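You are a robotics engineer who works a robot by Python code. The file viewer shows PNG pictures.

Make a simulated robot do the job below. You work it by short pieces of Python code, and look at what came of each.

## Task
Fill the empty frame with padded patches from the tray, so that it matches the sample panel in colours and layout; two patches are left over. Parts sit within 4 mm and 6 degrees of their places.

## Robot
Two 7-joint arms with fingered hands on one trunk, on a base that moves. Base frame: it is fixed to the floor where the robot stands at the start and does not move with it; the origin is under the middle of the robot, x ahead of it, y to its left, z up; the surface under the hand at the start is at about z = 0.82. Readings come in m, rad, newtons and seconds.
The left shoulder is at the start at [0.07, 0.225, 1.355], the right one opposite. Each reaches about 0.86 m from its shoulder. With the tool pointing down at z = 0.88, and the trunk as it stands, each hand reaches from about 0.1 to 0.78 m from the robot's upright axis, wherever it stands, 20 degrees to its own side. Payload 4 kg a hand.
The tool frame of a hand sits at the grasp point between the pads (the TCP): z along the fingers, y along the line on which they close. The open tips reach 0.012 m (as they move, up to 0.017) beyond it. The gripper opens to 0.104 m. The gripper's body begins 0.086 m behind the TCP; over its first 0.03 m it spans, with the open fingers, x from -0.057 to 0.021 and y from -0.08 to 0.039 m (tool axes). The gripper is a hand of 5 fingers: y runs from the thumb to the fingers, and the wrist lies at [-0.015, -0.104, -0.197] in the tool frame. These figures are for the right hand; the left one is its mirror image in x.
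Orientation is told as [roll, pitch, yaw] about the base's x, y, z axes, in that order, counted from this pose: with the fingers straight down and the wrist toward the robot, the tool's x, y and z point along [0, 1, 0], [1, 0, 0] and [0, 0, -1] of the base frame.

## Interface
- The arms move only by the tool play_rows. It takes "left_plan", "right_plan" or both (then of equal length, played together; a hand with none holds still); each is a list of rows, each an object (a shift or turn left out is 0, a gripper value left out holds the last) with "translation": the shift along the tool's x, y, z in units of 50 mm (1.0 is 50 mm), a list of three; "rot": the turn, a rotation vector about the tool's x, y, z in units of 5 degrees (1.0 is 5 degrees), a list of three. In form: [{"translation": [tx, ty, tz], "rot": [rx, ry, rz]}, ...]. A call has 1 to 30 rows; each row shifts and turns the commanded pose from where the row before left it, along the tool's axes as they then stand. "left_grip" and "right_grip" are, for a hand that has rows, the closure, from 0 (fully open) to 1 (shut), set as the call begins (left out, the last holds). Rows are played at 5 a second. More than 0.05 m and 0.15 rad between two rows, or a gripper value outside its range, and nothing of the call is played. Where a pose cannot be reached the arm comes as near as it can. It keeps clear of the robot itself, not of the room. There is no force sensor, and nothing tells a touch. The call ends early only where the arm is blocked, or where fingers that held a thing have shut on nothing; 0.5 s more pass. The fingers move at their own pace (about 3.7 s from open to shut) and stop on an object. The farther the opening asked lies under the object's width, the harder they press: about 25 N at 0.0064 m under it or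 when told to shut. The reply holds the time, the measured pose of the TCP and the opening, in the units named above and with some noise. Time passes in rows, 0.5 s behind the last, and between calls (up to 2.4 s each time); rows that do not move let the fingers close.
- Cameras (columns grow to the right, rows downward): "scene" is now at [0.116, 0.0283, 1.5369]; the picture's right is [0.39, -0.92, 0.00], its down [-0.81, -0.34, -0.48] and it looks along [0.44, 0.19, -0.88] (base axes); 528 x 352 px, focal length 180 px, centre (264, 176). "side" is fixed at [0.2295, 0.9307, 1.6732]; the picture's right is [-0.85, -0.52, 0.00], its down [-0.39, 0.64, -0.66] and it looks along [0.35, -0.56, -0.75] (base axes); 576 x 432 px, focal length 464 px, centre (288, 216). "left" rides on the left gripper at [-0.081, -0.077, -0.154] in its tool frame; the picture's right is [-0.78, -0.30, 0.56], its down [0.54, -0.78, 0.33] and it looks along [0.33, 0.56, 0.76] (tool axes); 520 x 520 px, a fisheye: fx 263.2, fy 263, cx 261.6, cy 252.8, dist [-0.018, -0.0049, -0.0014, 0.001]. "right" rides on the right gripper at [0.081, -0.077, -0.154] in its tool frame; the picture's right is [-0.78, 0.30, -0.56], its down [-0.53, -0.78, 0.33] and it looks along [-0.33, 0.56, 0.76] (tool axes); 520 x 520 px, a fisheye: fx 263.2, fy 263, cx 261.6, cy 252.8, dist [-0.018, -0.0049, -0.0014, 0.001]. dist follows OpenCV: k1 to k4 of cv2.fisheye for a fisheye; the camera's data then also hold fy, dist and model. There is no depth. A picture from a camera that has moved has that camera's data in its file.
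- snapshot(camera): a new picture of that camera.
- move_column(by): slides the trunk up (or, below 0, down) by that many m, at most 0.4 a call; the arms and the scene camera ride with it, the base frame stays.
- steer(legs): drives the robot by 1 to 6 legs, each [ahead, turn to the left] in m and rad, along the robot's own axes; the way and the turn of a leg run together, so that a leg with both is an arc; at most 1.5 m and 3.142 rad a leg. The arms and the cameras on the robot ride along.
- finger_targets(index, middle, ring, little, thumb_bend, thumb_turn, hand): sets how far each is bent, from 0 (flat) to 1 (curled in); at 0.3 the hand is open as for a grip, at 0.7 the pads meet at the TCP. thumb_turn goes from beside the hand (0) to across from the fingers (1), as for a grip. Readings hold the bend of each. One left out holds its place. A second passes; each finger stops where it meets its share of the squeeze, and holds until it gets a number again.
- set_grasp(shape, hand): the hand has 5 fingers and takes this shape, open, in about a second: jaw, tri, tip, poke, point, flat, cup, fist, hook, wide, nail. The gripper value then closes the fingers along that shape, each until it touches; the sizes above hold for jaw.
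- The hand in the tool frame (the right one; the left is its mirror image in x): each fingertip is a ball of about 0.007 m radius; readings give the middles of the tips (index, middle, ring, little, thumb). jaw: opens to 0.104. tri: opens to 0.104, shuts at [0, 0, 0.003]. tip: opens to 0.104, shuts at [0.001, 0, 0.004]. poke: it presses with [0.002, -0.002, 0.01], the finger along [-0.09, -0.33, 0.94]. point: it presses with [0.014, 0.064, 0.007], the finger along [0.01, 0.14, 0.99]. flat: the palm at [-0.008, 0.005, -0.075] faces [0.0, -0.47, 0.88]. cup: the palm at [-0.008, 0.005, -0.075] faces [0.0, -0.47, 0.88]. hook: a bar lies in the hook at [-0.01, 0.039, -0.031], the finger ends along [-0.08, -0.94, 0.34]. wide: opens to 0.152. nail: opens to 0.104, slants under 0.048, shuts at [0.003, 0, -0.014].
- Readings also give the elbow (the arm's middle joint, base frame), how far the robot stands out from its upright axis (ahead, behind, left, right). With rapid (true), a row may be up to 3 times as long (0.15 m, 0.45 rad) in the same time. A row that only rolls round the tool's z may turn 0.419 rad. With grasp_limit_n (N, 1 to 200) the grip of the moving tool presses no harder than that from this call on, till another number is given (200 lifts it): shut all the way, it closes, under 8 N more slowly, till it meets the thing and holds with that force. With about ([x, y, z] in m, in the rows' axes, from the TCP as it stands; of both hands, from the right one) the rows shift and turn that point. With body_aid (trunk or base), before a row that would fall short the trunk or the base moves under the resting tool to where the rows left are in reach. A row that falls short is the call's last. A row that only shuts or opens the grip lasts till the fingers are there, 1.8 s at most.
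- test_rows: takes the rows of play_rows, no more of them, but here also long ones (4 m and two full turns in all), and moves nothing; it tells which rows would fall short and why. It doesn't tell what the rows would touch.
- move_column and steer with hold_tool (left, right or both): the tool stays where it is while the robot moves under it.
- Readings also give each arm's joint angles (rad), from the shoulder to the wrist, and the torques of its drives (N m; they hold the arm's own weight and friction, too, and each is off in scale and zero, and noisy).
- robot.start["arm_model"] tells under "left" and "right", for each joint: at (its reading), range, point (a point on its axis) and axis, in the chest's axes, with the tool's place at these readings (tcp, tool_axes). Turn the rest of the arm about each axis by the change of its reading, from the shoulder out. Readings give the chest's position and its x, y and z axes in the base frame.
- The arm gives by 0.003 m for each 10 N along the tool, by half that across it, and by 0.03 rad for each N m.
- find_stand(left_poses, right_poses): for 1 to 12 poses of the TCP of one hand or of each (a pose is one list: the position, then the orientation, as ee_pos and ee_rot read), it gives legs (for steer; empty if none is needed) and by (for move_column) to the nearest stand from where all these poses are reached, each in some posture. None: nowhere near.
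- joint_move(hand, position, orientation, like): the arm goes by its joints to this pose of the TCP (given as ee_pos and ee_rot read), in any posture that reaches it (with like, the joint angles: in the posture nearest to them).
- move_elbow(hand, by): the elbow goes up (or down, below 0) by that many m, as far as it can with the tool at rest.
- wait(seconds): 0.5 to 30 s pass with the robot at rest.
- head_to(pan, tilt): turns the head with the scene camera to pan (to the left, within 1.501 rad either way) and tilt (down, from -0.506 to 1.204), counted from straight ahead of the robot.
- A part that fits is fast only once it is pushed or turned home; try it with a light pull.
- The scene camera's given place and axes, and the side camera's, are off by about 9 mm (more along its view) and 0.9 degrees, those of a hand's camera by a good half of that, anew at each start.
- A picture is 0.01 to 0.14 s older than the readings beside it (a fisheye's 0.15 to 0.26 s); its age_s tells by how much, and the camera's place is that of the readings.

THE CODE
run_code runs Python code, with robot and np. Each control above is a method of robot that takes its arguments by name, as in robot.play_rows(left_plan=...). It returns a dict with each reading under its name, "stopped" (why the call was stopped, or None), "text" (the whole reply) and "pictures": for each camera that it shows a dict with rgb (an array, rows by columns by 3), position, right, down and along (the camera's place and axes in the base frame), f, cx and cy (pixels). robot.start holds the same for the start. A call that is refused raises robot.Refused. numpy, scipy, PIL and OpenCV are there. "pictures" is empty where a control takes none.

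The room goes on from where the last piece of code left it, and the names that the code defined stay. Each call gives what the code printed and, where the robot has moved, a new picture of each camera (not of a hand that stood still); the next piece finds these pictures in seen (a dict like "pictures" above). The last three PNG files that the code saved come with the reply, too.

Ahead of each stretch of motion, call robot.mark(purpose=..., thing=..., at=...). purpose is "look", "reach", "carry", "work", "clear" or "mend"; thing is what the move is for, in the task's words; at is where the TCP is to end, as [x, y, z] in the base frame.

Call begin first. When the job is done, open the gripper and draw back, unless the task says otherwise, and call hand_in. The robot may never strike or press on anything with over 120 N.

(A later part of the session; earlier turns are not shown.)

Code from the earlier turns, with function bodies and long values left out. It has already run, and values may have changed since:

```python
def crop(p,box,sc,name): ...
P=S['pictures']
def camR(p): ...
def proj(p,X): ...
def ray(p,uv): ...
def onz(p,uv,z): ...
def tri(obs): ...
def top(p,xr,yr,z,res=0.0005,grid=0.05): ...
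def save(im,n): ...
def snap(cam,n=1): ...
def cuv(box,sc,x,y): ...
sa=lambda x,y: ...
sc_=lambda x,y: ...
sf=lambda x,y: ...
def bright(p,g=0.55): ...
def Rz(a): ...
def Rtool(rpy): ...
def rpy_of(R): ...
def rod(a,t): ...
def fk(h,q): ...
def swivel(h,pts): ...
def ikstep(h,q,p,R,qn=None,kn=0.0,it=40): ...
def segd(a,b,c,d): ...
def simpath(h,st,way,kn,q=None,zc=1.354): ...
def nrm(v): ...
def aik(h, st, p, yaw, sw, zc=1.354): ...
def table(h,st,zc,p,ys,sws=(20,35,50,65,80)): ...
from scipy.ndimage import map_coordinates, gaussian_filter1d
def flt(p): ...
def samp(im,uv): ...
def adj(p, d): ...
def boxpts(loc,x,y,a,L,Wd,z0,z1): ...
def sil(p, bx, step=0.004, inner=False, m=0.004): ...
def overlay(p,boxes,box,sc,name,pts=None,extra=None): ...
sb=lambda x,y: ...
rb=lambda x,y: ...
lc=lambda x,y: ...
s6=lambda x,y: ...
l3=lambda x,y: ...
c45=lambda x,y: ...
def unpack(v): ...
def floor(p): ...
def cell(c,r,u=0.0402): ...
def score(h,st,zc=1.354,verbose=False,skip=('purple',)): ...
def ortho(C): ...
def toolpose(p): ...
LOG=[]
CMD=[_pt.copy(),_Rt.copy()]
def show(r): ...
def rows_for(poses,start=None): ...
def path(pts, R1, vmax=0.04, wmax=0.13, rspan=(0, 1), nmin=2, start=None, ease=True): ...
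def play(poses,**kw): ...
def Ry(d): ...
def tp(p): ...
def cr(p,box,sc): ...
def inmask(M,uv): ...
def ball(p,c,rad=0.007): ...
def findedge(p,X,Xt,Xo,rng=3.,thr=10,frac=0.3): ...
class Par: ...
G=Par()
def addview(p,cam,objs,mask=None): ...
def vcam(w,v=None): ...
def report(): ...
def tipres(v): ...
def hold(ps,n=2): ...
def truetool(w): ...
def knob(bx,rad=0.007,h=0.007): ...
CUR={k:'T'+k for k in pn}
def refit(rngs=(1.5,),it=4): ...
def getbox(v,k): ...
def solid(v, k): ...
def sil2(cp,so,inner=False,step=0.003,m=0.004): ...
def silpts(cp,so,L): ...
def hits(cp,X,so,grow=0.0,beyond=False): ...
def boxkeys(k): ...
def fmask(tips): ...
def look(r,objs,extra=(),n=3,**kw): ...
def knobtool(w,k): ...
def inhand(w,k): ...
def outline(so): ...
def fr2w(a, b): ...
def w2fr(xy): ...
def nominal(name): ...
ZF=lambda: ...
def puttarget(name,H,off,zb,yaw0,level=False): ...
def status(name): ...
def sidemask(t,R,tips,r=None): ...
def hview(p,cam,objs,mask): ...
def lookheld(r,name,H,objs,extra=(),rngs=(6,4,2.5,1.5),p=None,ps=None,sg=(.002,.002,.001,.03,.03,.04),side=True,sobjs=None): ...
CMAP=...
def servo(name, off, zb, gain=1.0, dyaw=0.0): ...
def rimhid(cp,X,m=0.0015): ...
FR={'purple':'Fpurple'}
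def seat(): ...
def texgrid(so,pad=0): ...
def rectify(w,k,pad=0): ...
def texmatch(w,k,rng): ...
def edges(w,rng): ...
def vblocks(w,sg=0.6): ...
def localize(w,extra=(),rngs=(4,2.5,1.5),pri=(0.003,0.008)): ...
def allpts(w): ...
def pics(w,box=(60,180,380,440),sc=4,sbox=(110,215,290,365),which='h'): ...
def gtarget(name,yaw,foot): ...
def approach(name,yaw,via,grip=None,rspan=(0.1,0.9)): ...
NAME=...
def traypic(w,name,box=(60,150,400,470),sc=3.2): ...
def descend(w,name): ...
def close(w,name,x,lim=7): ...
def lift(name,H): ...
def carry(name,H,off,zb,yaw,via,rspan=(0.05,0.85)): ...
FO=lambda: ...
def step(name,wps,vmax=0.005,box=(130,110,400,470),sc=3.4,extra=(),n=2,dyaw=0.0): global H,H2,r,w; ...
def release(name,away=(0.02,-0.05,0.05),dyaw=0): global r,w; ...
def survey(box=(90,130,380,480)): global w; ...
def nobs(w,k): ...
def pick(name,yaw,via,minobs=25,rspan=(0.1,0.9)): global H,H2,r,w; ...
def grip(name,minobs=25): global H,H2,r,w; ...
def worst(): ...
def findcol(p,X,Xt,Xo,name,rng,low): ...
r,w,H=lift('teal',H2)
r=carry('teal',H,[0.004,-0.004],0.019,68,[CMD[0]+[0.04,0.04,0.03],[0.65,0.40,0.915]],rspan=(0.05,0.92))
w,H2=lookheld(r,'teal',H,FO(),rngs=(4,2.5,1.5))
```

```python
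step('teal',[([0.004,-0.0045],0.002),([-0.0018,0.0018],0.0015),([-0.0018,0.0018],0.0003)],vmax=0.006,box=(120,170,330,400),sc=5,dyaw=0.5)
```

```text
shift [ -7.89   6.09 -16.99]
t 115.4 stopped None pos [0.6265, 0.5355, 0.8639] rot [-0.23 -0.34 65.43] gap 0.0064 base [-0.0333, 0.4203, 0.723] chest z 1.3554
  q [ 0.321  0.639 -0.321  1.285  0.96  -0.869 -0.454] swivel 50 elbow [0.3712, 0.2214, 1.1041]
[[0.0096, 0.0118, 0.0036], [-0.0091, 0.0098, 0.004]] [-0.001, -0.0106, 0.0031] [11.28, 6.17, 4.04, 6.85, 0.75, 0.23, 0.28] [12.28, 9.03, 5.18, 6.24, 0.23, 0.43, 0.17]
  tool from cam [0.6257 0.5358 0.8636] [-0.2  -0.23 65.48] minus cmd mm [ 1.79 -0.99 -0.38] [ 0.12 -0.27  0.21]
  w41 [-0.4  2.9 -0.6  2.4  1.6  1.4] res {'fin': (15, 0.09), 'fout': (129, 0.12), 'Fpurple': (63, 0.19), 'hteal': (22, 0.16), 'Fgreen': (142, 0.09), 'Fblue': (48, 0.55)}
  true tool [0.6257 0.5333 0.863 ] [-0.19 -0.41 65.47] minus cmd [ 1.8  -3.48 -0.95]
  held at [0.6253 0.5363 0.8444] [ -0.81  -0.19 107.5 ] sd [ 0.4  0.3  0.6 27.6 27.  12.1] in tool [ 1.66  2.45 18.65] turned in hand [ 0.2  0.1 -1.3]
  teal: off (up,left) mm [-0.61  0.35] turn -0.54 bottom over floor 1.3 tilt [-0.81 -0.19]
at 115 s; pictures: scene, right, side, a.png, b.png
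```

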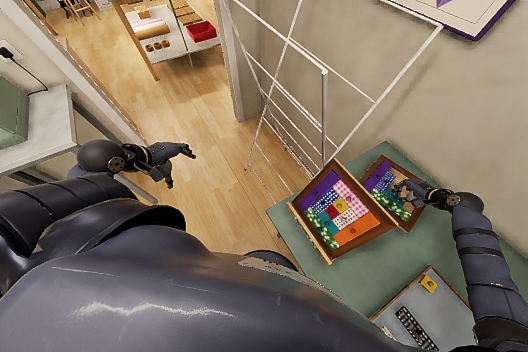

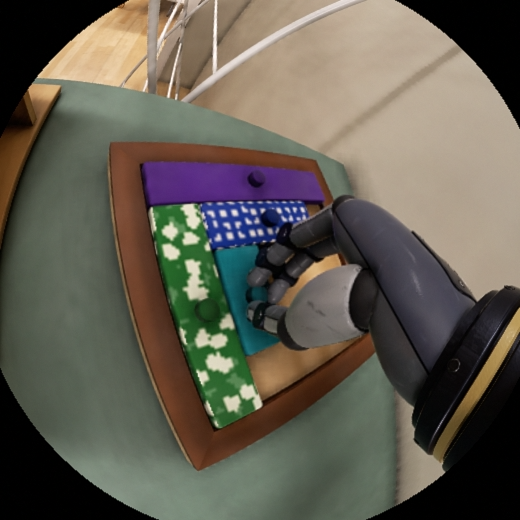

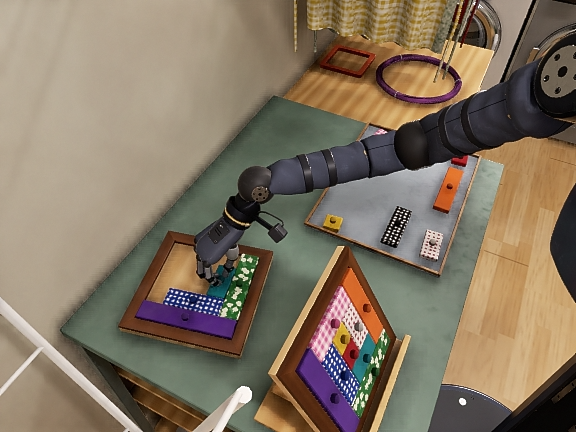

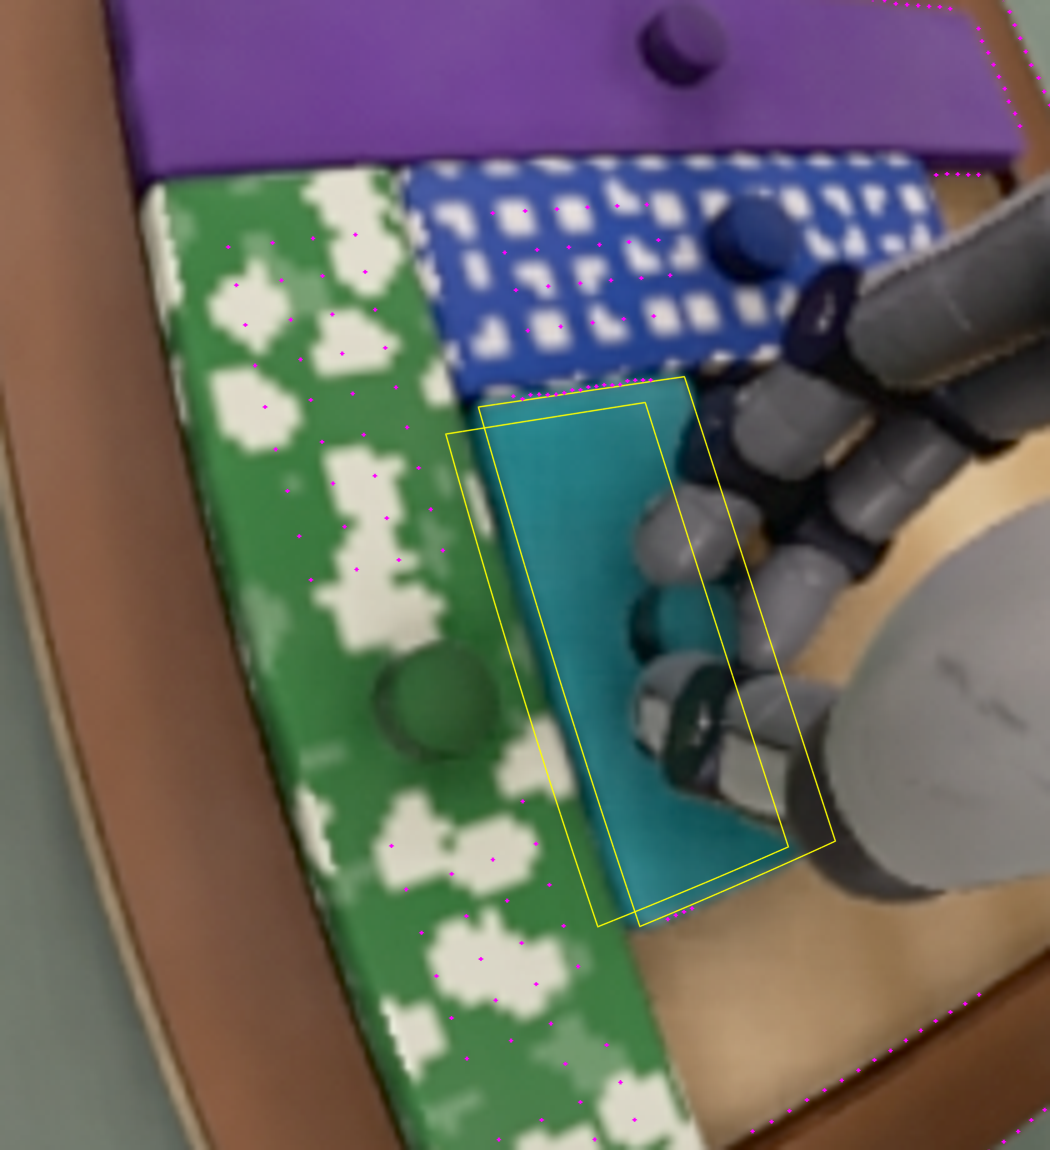

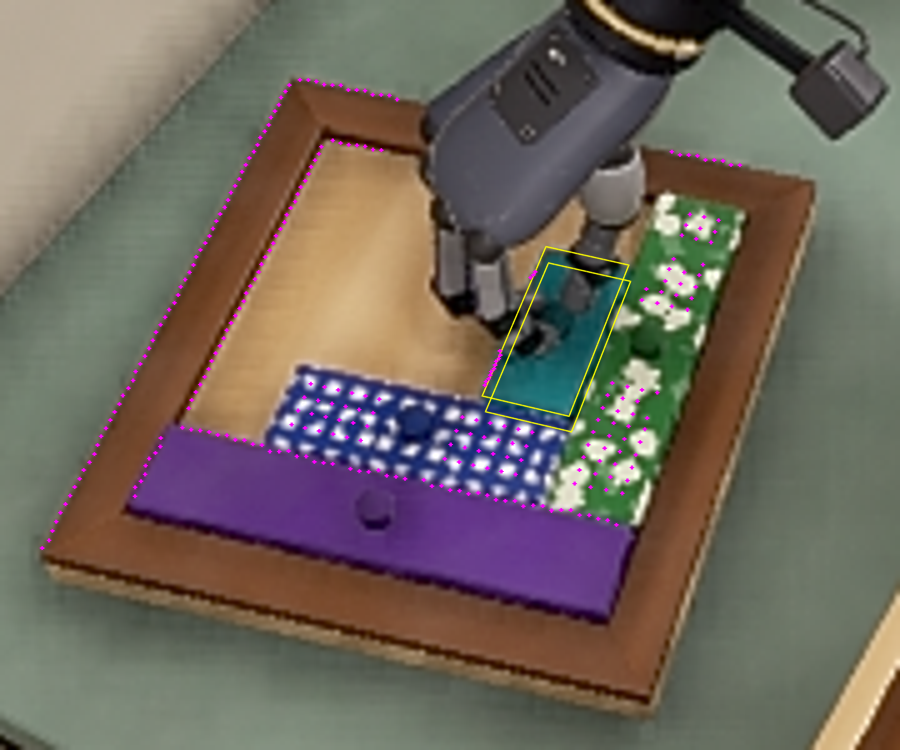

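```python
print('apron string tip',tri([(P['side'],(435,85.5)),(P['right'],(293,342))]))
def release(name,away=(0.02,-0.05,0.05),dyaw=0,dz=0.0):
    global r,w
    x=G.val['h'+name]; tg,Rg=CMD[0]+[0,0,dz],CMD[1].copy()
    if dz: r=play([(tg,Rg)])
    robot.mark(purpose='clear',thing=NAME[name],at=(tg+away).tolist())
    r=play([(tg,Rg)],right_grip=0.74); print(r['right_fingertips']); assert r['right_finger_gap']>0.016
    r=play(hold(path([tg+[0,0,0.035],tg+away],Rz(np.radians(dyaw))@Rg,vmax=0.025,rspan=(0.4,1)),1))
    FR[name]='F'+name; G.add(FR[name],[x[0],x[1],x[5]],[0.002,0.002,0.03]); survey()
release('teal',away=(0.0,-0.06,0.05),dz=-0.001)
assert worst()<0.002
pick('red',50,[[0.58,0.3,0.92],[0.42,0.03,0.92]],minobs=12)
```

```text
apron string tip (array([ 0.4780679 , -0.05056176,  1.08293856]), [array([-16.5, -14.4]), array([-37. ,  53.7])])
t 116.1 stopped None pos [0.6262, 0.5336, 0.8633] rot [-0.23 -0.46 65.43] gap 0.0064 base [-0.0333, 0.4203, 0.723] chest z 1.3554
  q [ 0.321  0.637 -0.321  1.283  0.96  -0.866 -0.456] swivel 50 elbow [0.3712, 0.2214, 1.1041]
t 117.6 stopped None pos [0.6249, 0.5348, 0.8625] rot [-0.06 -0.06 65.09] gap 0.0292 base [-0.0333, 0.4203, 0.723] chest z 1.3554
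  q [ 0.318  0.637 -0.319  1.285  0.955 -0.867 -0.445] swivel 50 elbow [0.3736, 0.2208, 1.104]
[[0.0081, 0.0198, 0.0042], [-0.0094, 0.0211, 0.0043], [-0.0252, -0.0069, -0.0567], [-0.037, -0.0083, -0.0626], [0.0, -0.024, 0.003]]
t 119.0 stopped None pos [0.6237, 0.4761, 0.9125] rot [-0.06 -0.17 65.09] gap 0.027 base [-0.0333, 0.4203, 0.723] chest z 1.3554
  q [ 0.176  0.808 -0.208  1.492  1.065 -0.932 -0.41 ] swivel 58 elbow [0.3669, 0.159, 1.1329]
  tool from cam [0.6231 0.4753 0.9113] [-0.14 -0.31 65.13] minus cmd mm [-0.82 -1.5  -1.65] [ 0.22 -0.26 -0.14]
  w43 [-0.6  0.2  0.6  0.8  2.2  2.5] res {'fin': (11, 0.08), 'fout': (107, 0.15), 'Fpurple': (64, 0.19), 'Fteal': (27, 0.49), 'Fgreen': (142, 0.06), 'Fblue': (90, 0.15)}
  w43 [-0.5 -1.2  0.9 -2.5  2.1  1.8] res {'fin': (11, 0.08), 'fout': (107, 0.09), 'Fpurple': (64, 0.08), 'Fteal': (27, 0.1), 'Fgreen': (142, 0.03), 'Fblue': (90, 0.02)}
  seat purple [0.22 0.46] turn 0.14
  seat green [-0.43  0.42] turn 0.04
  seat blue [-0.38  0.46] turn 0.06
  seat teal [-0.66  0.6 ] turn -0.35
t 124.4 stopped None pos [0.3192, -0.1279, 0.8661] rot [ 0.11  0.17 49.9 ] gap 0.027 base [-0.0333, 0.4203, 0.723] chest z 1.3549
  q [-0.88   0.447  1.353  0.855  1.641 -1.478 -1.958] swivel 68 elbow [0.1111, 0.0307, 1.1665]
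  tool from cam [ 0.3177 -0.128   0.8663] [ 0.09 -0.01 49.98] minus cmd mm [-1.42 -0.4   0.77] [ 0.06  0.06 -0.02]
  v21 [-0.   0.6  1.  -0.4  3.4 -2.2] res {'Torange': (96, 0.08), 'Tyellow': (36, 0.16), 'Tred': (24, 0.1), 'Twhite': (42, 0.1), 'Tbrown': (1, 0.21), 'Tblack': (76, 0.25)}
  true tool [ 0.3188 -0.1287  0.8656] [-0.14 -0.05 50.  ] minus cmd [-0.36 -1.05  0.14]
  knob foot in tool mm [ 0.17  3.52 25.14]
t 125.3 stopped None pos [0.3197, -0.1278, 0.8523] rot [ 0.11  0.06 49.9 ] gap 0.027 base [-0.0333, 0.4203, 0.723] chest z 1.3549
  q [-0.85   0.469  1.337  0.787  1.632 -1.466 -1.998] swivel 68 elbow [0.1188, 0.0326, 1.1628]
[-9.9, 8.4, 4.4, 3.77, 0.65, -0.55, 0.18] [-10.12, 8.45, 4.79, 4.09, 0.72, -0.6, 0.18]
  tool from cam [ 0.3201 -0.1271  0.8513] [ 0.09 -0.02 49.98] minus cmd mm [ 0.57 -0.52 -0.41] [ 0.07  0.05 -0.02]
  v22 [-0.6  0.8 -1.1 -0.1  3.4 -1.8] res {'Torange': (96, 0.08), 'Tyellow': (36, 0.19), 'Tred': (19, 0.14), 'Twhite': (46, 0.13), 'Tblack': (76, 0.21)}
  true tool [ 0.3194 -0.1282  0.8519] [-0.12 -0.08 49.99] minus cmd [-0.12 -1.6   0.22]
  knob foot in tool mm [ 0.23  2.76 11.42]
t 127.0 stopped None pos [0.3211, -0.1283, 0.8523] rot [ 0.11  0.06 49.9 ] gap 0.0051 base [-0.0333, 0.4203, 0.723] chest z 1.3552
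  q [-0.852  0.468  1.339  0.789  1.632 -1.466 -1.998] swivel 68 elbow [0.1178, 0.0306, 1.1664]
[[0.0092, 0.01, 0.0039], [-0.0093, 0.0095, 0.0045], [-0.0245, -0.0078, -0.0609], [-0.036, -0.0068, -0.0662], [0.0004, -0.0104, 0.0034]] [0.67, 0.68, 0.99, 0.99, 0.68, 1.0]
  tool from cam [ 0.3193 -0.1278  0.8523] [ 0.01 -0.   49.91] minus cmd mm [-0.2  -1.23  0.56] [ 0.01  0.01 -0.09]
  w45 [-0.7  0.7 -0.6  0.4  2.4 -2. ] res {'Torange': (96, 0.09), 'Tyellow': (36, 0.18), 'Twhite': (41, 0.13), 'Tblack': (75, 0.22), 'hred': (30, 0.1)}
  true tool [ 0.3187 -0.1284  0.8524] [-0.15 -0.05 49.97] minus cmd [-0.78 -1.83  0.66]
  held at [ 0.3197 -0.1268  0.8338] [0.05 0.16 9.26] sd [ 0.2  0.3  0.3  5.   5.  13.1] in tool [ 0.35  1.86 18.58] turned in hand [ 0.1   0.16 -0.72]
at 127 s; pictures: scene, right, side, b.png, a.png
```

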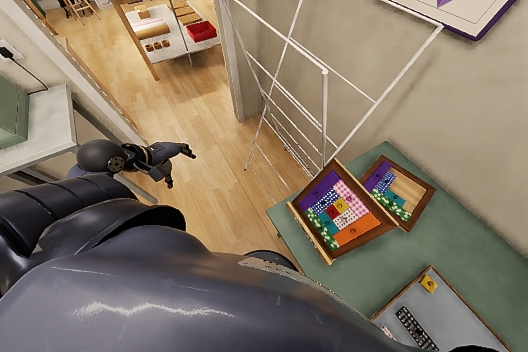

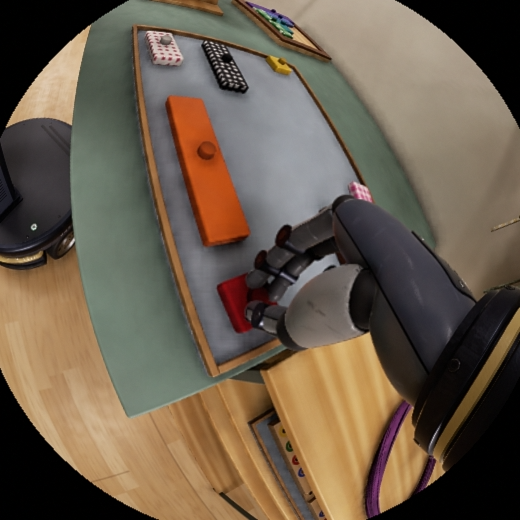

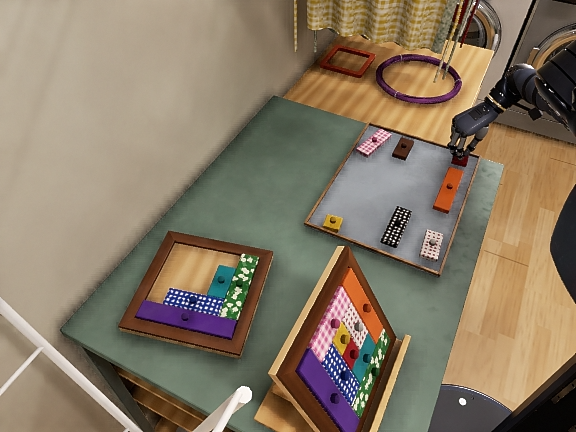

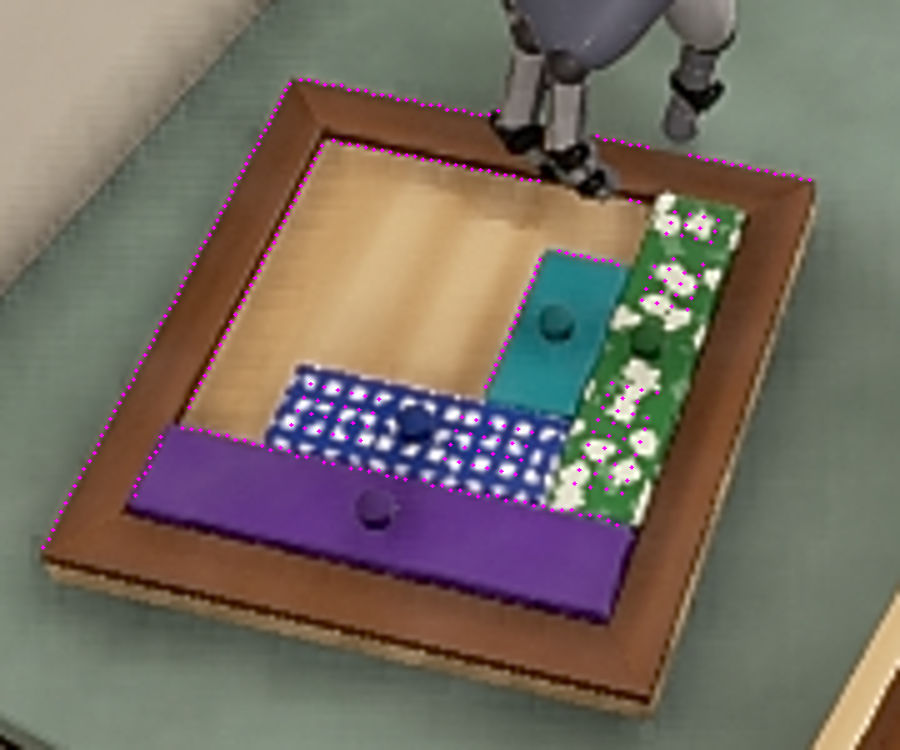

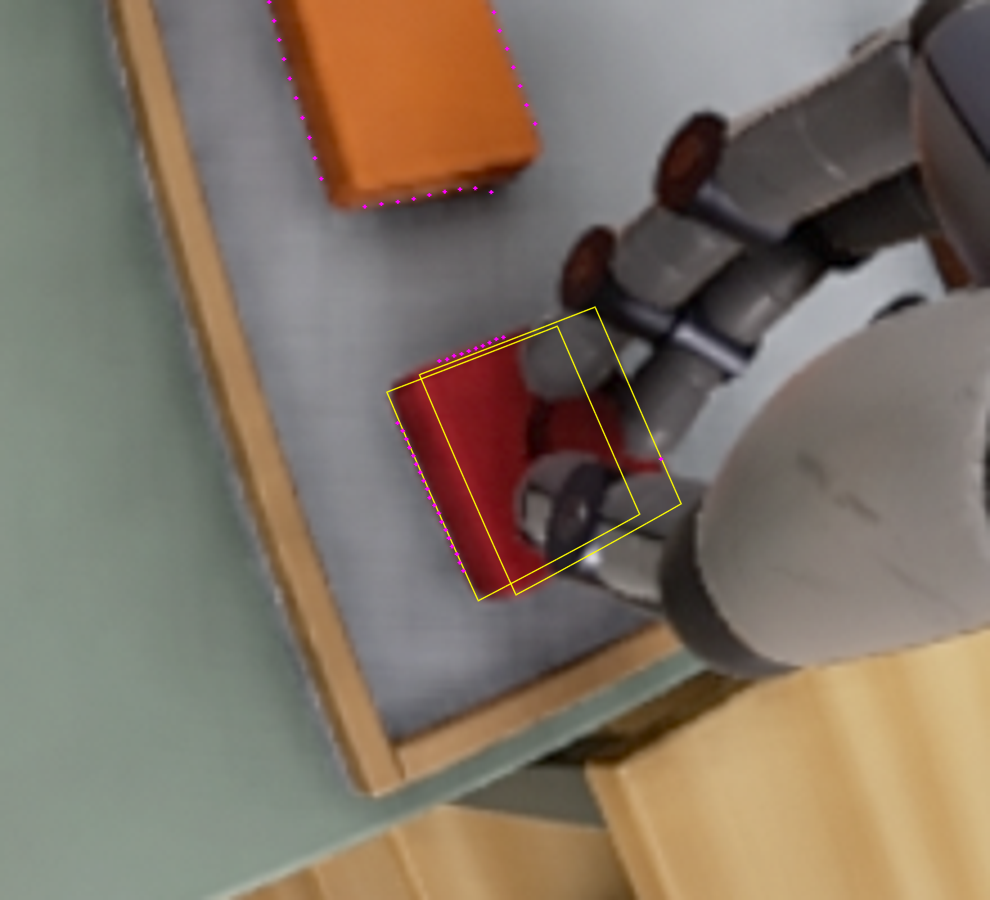

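```python
r,w,H=lift('red',H2)
r=carry('red',H,[0.004,-0.003],0.020,58,[CMD[0]+[0.04,0.06,0.035],[0.60,0.30,0.915]])
w,H2=lookheld(r,'red',H,FO(),rngs=(3,2,1.5),sg=(.001,.001,.0005,.015,.015,.05)); status('red'); pics(w,box=(140,190,330,390),sc=5)
```

```text
t 128.2 stopped None pos [0.32, -0.1276, 0.8814] rot [ 0.06  0.06 49.79] gap 0.005 base [-0.0333, 0.4203, 0.723] chest z 1.3552
  q [-0.904  0.433  1.37   0.918  1.648 -1.492 -1.911] swivel 68 elbow [0.0997, 0.0321, 1.1728]
[[0.0092, 0.01, 0.0039], [-0.0093, 0.0095, 0.0045], [-0.0245, -0.0051, -0.0659], [-0.0366, -0.0057, -0.0702], [0.0004, -0.0104, 0.0034]]
  tool from cam [ 0.3206 -0.127   0.882 ] [ 0.05  0.01 49.93] minus cmd mm [ 1.11 -0.46  0.3 ] [ 0.02  0.04 -0.07]
  w46 [-2.4  1.9  1.6  0.3  2.1 -2. ] res {'Torange': (96, 0.1), 'Tyellow': (35, 0.28), 'Twhite': (37, 0.14), 'Tbrown': (2, 0.3), 'Tblack': (76, 0.24), 'hred': (30, 0.1)}
  true tool [ 0.3199 -0.1279  0.879 ] [-0.11 -0.03 49.99] minus cmd [ 0.4  -1.34 -2.65]
  held at [ 0.3192 -0.1266  0.8628] [0.32 0.81 9.3 ] sd [ 0.5  0.3  0.9 26.  27.3 16.4] in tool [ 1.33  0.54 16.2 ] turned in hand [0.24 0.6  0.02]
put [0.66342484 0.5647992  0.87928952] [ 0.          0.         58.72777609]
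t 134.4 stopped None pos [0.664, 0.5647, 0.8784] rot [ 0.11 -0.17 58.67] gap 0.005 base [-0.0333, 0.4203, 0.723] chest z 1.3558
  q [ 0.429  0.358  0.028  1.145  0.635 -1.038 -0.555] swivel 21 elbow [0.3545, 0.3098, 1.0861]
[[0.0092, 0.01, 0.0039], [-0.0093, 0.0095, 0.0045], [-0.0245, -0.0051, -0.0659], [-0.0366, -0.0057, -0.0702], [0.0004, -0.0104, 0.0034]]
  tool from cam [0.6628 0.5634 0.8785] [ 0.05 -0.19 58.7 ] minus cmd mm [-0.58 -1.4  -0.83] [ 0.19 -0.05 -0.02]
  w47 [ 0.2 -0.1  0.4 -0.7 -0.1 -1. ] res {'fin': (33, 0.16), 'fout': (206, 0.17), 'Fpurple': (61, 0.14), 'Fteal': (37, 0.22), 'hred': (29, 0.07), 'Fgreen': (142, 0.08), 'Fblue': (74, 0.03)}
  true tool [0.6632 0.5635 0.8783] [ 0.01 -0.14 58.73] minus cmd [-0.23 -1.32 -0.99]
  held at [0.6626 0.5654 0.8612] [ 0.68  0.68 18.43] sd [ 0.2  0.2  0.4 14.  14.5 12.5] in tool [ 1.45  1.27 17.1 ] turned in hand [ 0.21 -0.11  0.38]
  red: off (up,left) mm [ 3.88 -3.59] turn 0.38 bottom over floor 18.1 tilt [0.68 0.68]
at 134 s; pictures: scene, right, side, a.png, b.png
```

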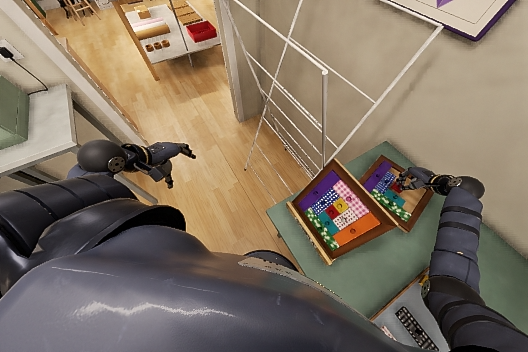

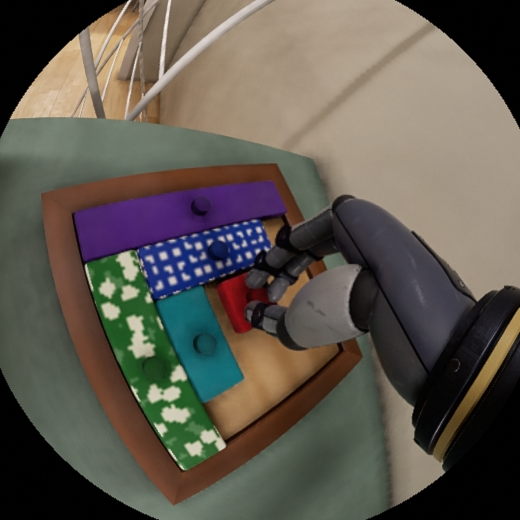

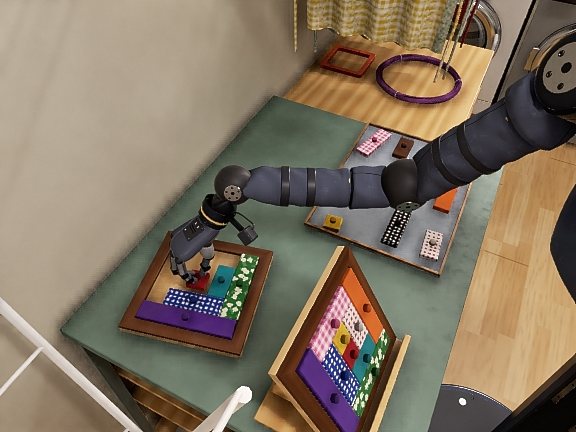

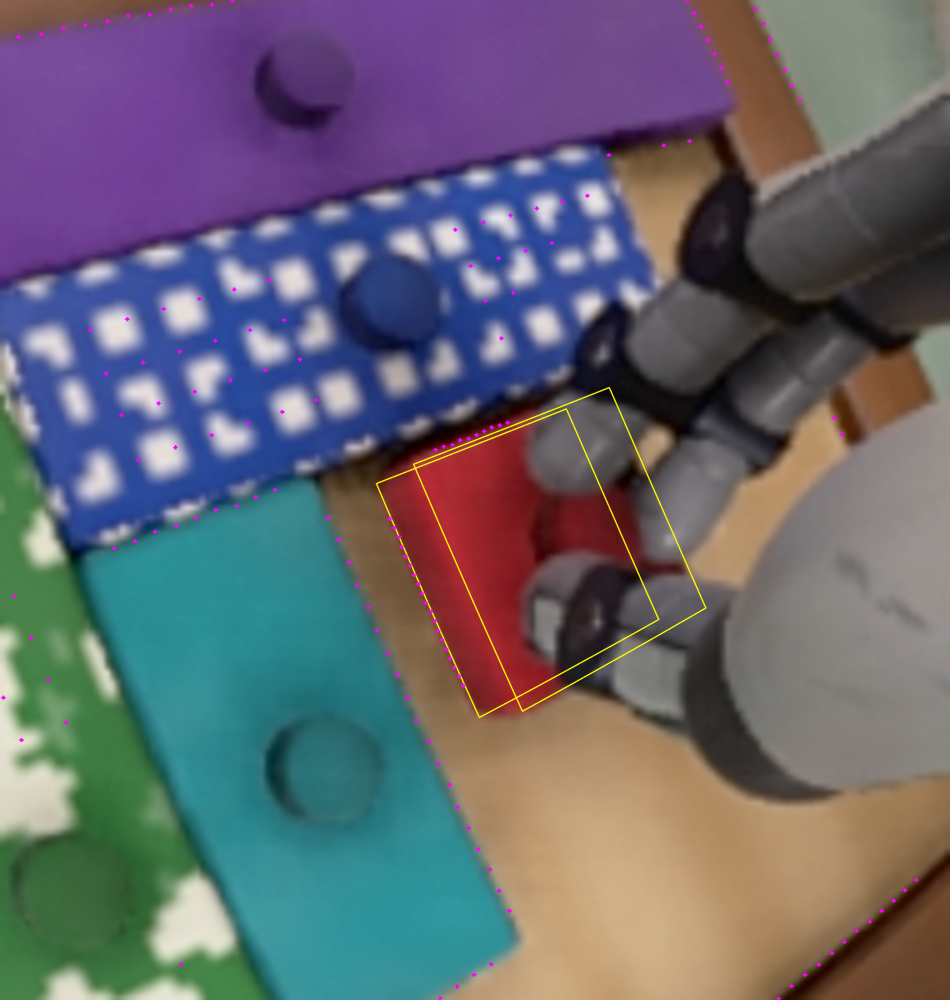

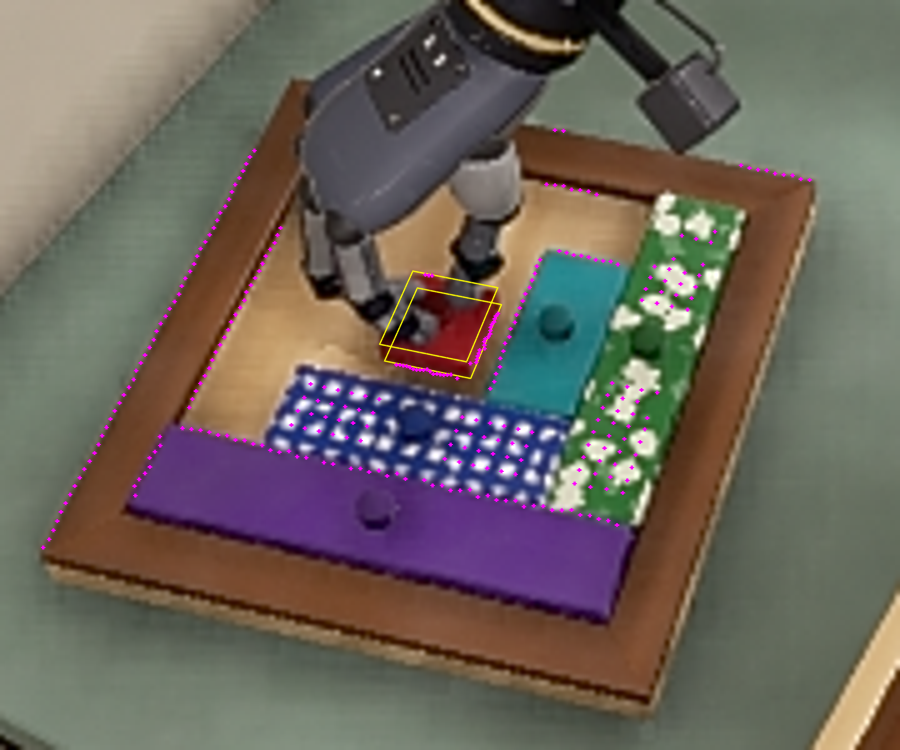

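```python
SG=(.001,.001,.0002,.01,.01,.05)
H=(np.array([0.00035,0.00186,0.0186]),H2[1]); w,H2=lookheld(r,'red',H,FO(),rngs=(3,2,1.5),sg=SG,p=w['p'],ps=w['side']['p']); status('red')
def step(name,wps,vmax=0.005,box=(130,110,400,470),sc=3.4,extra=(),n=2,dyaw=0.0,sg=SG):
    global r,w,H,H2
    H=H2; T=[servo(name,o,z,dyaw=dyaw) for o,z in wps]; print('shift',np.round((T[-1][0]-CMD[0])*1e3,2))
    r=play(hold(path([t for t,_ in T],T[-1][1],vmax=vmax,rspan=(0,0.4)),n)); print(r['right_fingertips'][:2],r['right_fingertips'][4],r['right_joint torques'],LOG[-2]['right_joint torques'])
    w,H2=lookheld(r,name,H,FO(),extra,rngs=(3,2,1.5),sg=sg); out=status(name); pics(w,box=box,sc=sc); return out
step('red',[([0.0035,-0.0035],0.002),([-0.0018,0.0018],0.0012),([-0.0018,0.0018],-0.0002)],vmax=0.006,box=(140,190,330,390),sc=5)
```

```text
tool from cam [0.6628 0.5634 0.8785] [ 0.05 -0.19 58.7 ] minus cmd mm [-0.58 -1.4  -0.83] [ 0.19 -0.05 -0.02]
  w49 [ 0.2 -0.1  0.4 -0.7 -0.1 -1. ] res {'fin': (33, 0.16), 'fout': (206, 0.17), 'Fpurple': (61, 0.14), 'Fteal': (37, 0.22), 'hred': (30, 0.08), 'Fgreen': (142, 0.08), 'Fblue': (74, 0.03)}
  true tool [0.6632 0.5635 0.8783] [ 0.01 -0.14 58.73] minus cmd [-0.23 -1.33 -1.  ]
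  held at [0.6634 0.5655 0.8597] [ 0.72  0.57 18.06] sd [ 0.2  0.1  0.2  9.6  9.9 11.6] in tool [ 0.88  1.84 18.6 ] turned in hand [ 0.04 -0.12 -0.36]
  red: off (up,left) mm [ 4.68 -3.65] turn 0.02 bottom over floor 16.6 tilt [0.72 0.57]
shift [ -7.85   3.18 -16.81]
t 135.8 stopped None pos [0.6562, 0.5674, 0.8632] rot [ 0.   -0.23 58.67] gap 0.0052 base [-0.0333, 0.4203, 0.723] chest z 1.3558
  q [ 0.415  0.342  0.023  1.124  0.632 -0.998 -0.564] swivel 20 elbow [0.3472, 0.3104, 1.0798]
[[0.0092, 0.01, 0.0039], [-0.0093, 0.0095, 0.0045]] [0.0017, -0.0112, 0.0033] [14.05, 5.19, 2.51, 7.44, 0.46, 0.31, 0.09] [14.84, 6.25, 2.91, 7.32, 0.46, 0.52, 0.08]
  tool from cam [0.6562 0.567  0.8622] [-0.03 -0.15 58.73] minus cmd mm [ 0.6  -0.94 -0.26] [ 0.11 -0.1   0.02]
  w51 [ 0.5  1.   0.3  0.2  0.6 -0.5] res {'fin': (39, 0.18), 'fout': (199, 0.16), 'Fpurple': (58, 0.14), 'Fteal': (32, 0.25), 'Fgreen': (142, 0.09), 'Fblue': (56, 0.04)}
  true tool [0.6569 0.5661 0.862 ] [-0.07 -0.17 58.74] minus cmd [ 1.3  -1.85 -0.44]
  held at [0.6572 0.568  0.8435] [ 0.7   0.53 18.34] sd [ 1.   0.4  0.2 10.  10.  23.8] in tool [ 0.71  1.69 18.6 ] turned in hand [0.02 0.04 0.26]
  red: off (up,left) mm [-0.49  0.6 ] turn 0.30 bottom over floor 0.4 tilt [0.7  0.53]
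at 136 s; pictures: scene, right, side, a.png, b.png
```

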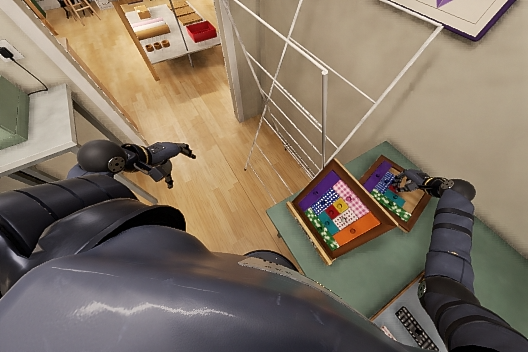

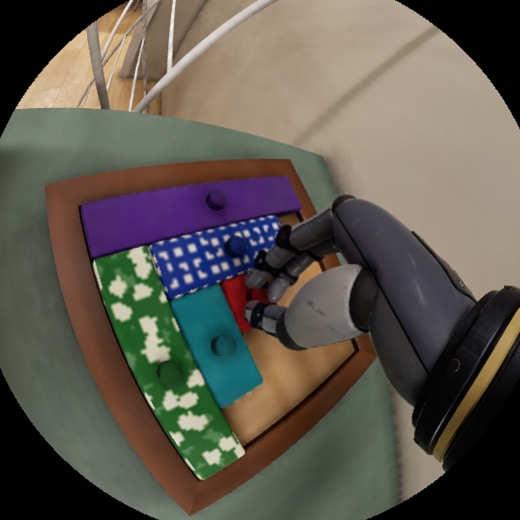

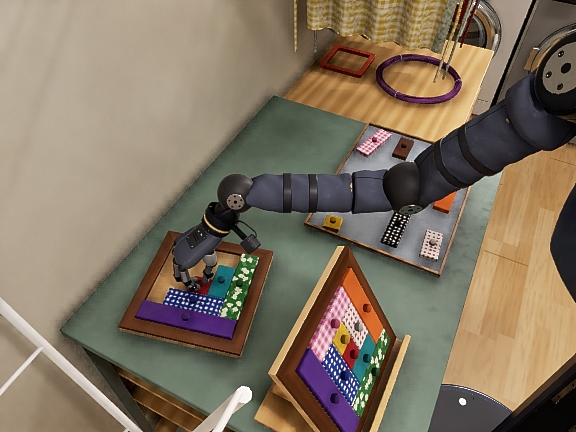

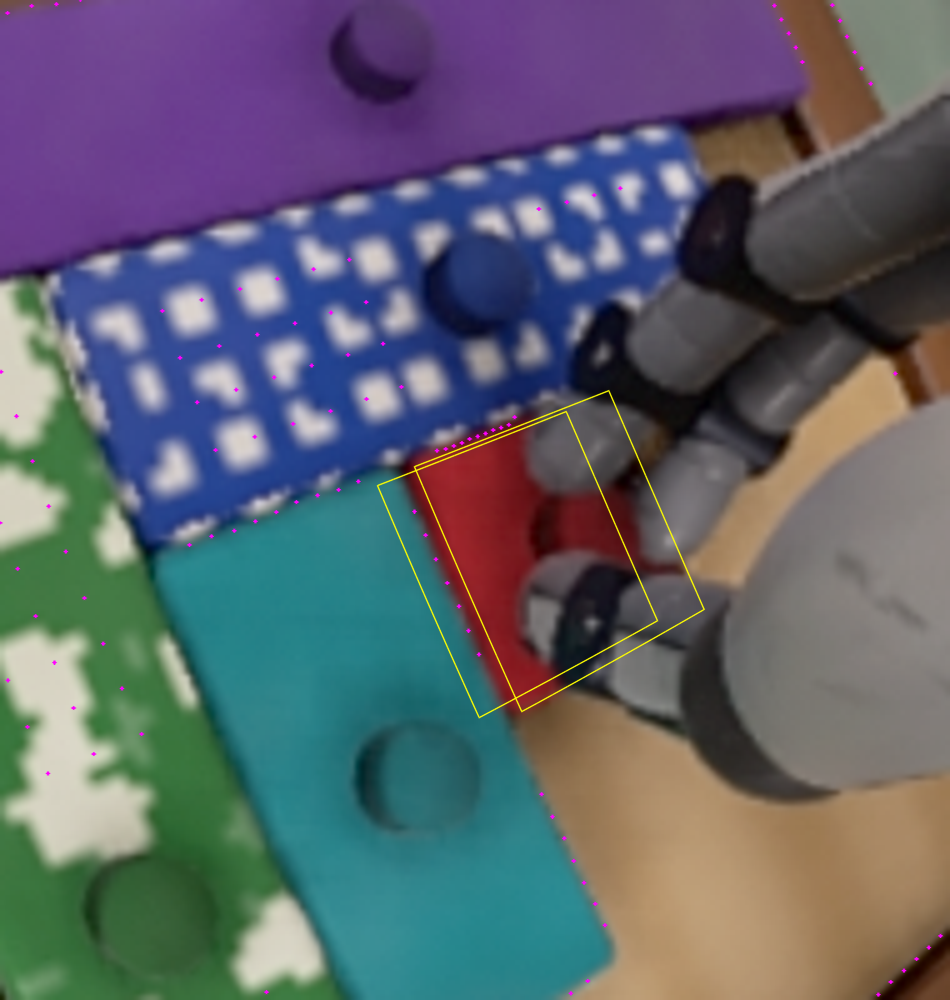

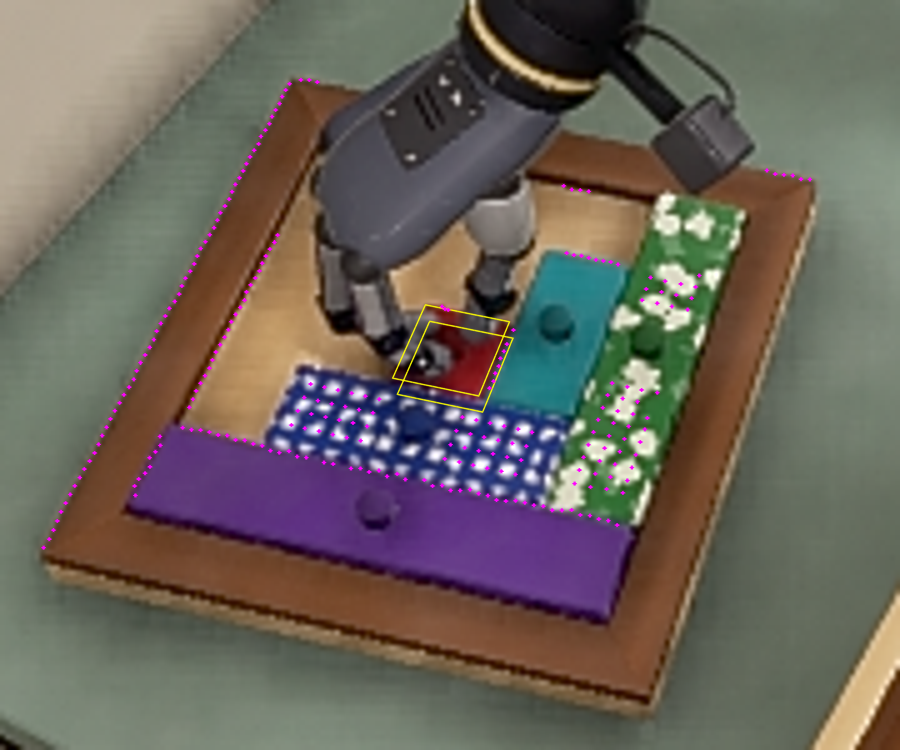

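```python
release('red',away=(0.0,-0.06,0.05))
assert worst()<0.002
pick('yellow',52,[[0.60,0.38,0.915]],minobs=12)
```

```text
t 137.3 stopped None pos [0.6565, 0.5658, 0.863] rot [ 0.11 -0.17 58.67] gap 0.0267 base [-0.0333, 0.4203, 0.723] chest z 1.3558
  q [ 0.414  0.342  0.023  1.127  0.632 -1.    -0.564] swivel 20 elbow [0.3509, 0.3097, 1.0764]
[[0.0097, 0.0217, 0.0033], [-0.0091, 0.0213, 0.0038], [-0.0252, -0.0069, -0.0562], [-0.0368, -0.0076, -0.0619], [0.0, -0.0228, 0.0032]]
t 138.7 stopped None pos [0.6557, 0.5084, 0.9116] rot [ 0.   -0.23 58.67] gap 0.0267 base [-0.0333, 0.4203, 0.723] chest z 1.3558
  q [ 0.298  0.454  0.106  1.367  0.717 -1.155 -0.529] swivel 26 elbow [0.3455, 0.2566, 1.0796]
  tool from cam [0.6554 0.5073 0.9112] [ 0.02 -0.21 58.71] minus cmd mm [-0.13 -0.67 -1.26] [ 0.19 -0.09 -0.  ]
  w53 [-0.7 -1.6  0.8 -0.1  1.8 -1.1] res {'fin': (24, 0.16), 'fout': (123, 0.14), 'Fpurple': (64, 0.12), 'Fteal': (37, 0.22), 'Fred': (23, 0.3), 'Fgreen': (142, 0.04), 'Fblue': (96, 0.03)}
  w53 [-0.1 -0.4  1.   3.2 -0.   0.6] res {'fin': (24, 0.17), 'fout': (123, 0.17), 'Fpurple': (64, 0.1), 'Fteal': (37, 0.1), 'Fred': (23, 0.18), 'Fgreen': (142, 0.04), 'Fblue': (96, 0.02)}
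  seat purple [0.27 0.35] turn 0.12
  seat green [-0.41  0.11] turn 0.05
  seat blue [-0.3   0.28] turn 0.10
  seat teal [-0.52  0.61] turn -0.00
  seat red [-0.63  0.39] turn -0.28
t 141.5 stopped None pos [0.5058, 0.2557, 0.867] rot [-0.23  0.17 52.08] gap 0.0267 base [-0.0333, 0.4203, 0.723] chest z 1.3558
  q [-0.539  0.375  0.661  1.801  1.04  -1.063 -0.801] swivel 50 elbow [0.1489, 0.1072, 1.0894]
  tool from cam [0.5048 0.2559 0.8663] [-0.15  0.21 52.2 ] minus cmd mm [ 0.26 -0.86  0.81] [-0.26  0.01  0.2 ]
  v23 [-0.2  1.2  1.3 -4.5 -0.2 -6.4] res {'Tyellow': (26, 0.22), 'Tblack': (49, 0.23)}
  true tool [0.5054 0.2543 0.8647] [-0.42  0.54 52.33] minus cmd [ 0.86 -2.46 -0.77]
  knob foot in tool mm [ 2.04  4.15 24.18]
t 142.4 stopped None pos [0.5048, 0.2583, 0.8543] rot [-0.23  0.17 52.08] gap 0.0267 base [-0.0333, 0.4203, 0.723] chest z 1.3558
  q [-0.527  0.367  0.641  1.772  1.033 -1.038 -0.82 ] swivel 50 elbow [0.1485, 0.1095, 1.0854]
[-0.14, 7.47, 4.65, 6.65, 0.53, 0.31, 0.06] [0.57, 8.93, 4.44, 6.85, 0.41, 0.28, 0.19]
  tool from cam [0.5046 0.2601 0.8535] [-0.19  0.1  52.24] minus cmd mm [0.87 0.72 0.88] [-0.19 -0.09  0.24]
  v24 [-1.   2.5  0.4  2.3  4.3 -2.2] res {'Tyellow': (19, 0.11), 'Tblack': (39, 0.3)}
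  true tool [0.5046 0.2583 0.8524] [-0.41 -0.09 52.33] minus cmd [ 0.9  -1.1  -0.25]
  knob foot in tool mm [-1.1   1.27 11.89]
t 144.6 stopped None pos [0.5049, 0.258, 0.8534] rot [-0.23  0.17 52.08] gap 0.0054 base [-0.0333, 0.4203, 0.723] chest z 1.3558
  q [-0.525  0.368  0.641  1.766  1.035 -1.037 -0.822] swivel 50 elbow [0.1508, 0.1104, 1.0835]
[[0.0093, 0.0076, 0.0043], [-0.008, 0.0086, 0.0043], [-0.0248, -0.0058, -0.065], [-0.0373, -0.0066, -0.069], [0.0012, -0.0142, 0.0031]] [0.69, 0.68, 1.0, 1.0, 0.66, 1.0]
  tool from cam [0.505  0.2584 0.8522] [-0.21  0.28 52.19] minus cmd mm [ 1.32 -1.02  0.12] [-0.35  0.01  0.19]
  w55 [-4.7  4.   4.4 -7.   9.1  9.3] res {'Tblack': (50, 0.15), 'hyellow': (29, 0.09)}
  true tool [0.5046 0.2552 0.8454] [-0.44  0.13 51.39] minus cmd [ 0.86 -4.21 -6.64]
  held at [0.501  0.2538 0.8332] [-0.07  0.43  6.05] sd [ 0.8  0.6  0.3  5.   5.  14.2] in tool [ 2.09 -3.27 12.22] turned in hand [ 0.13  0.29 -5.35]
at 145 s; pictures: scene, right, side, b.png, a.png
```

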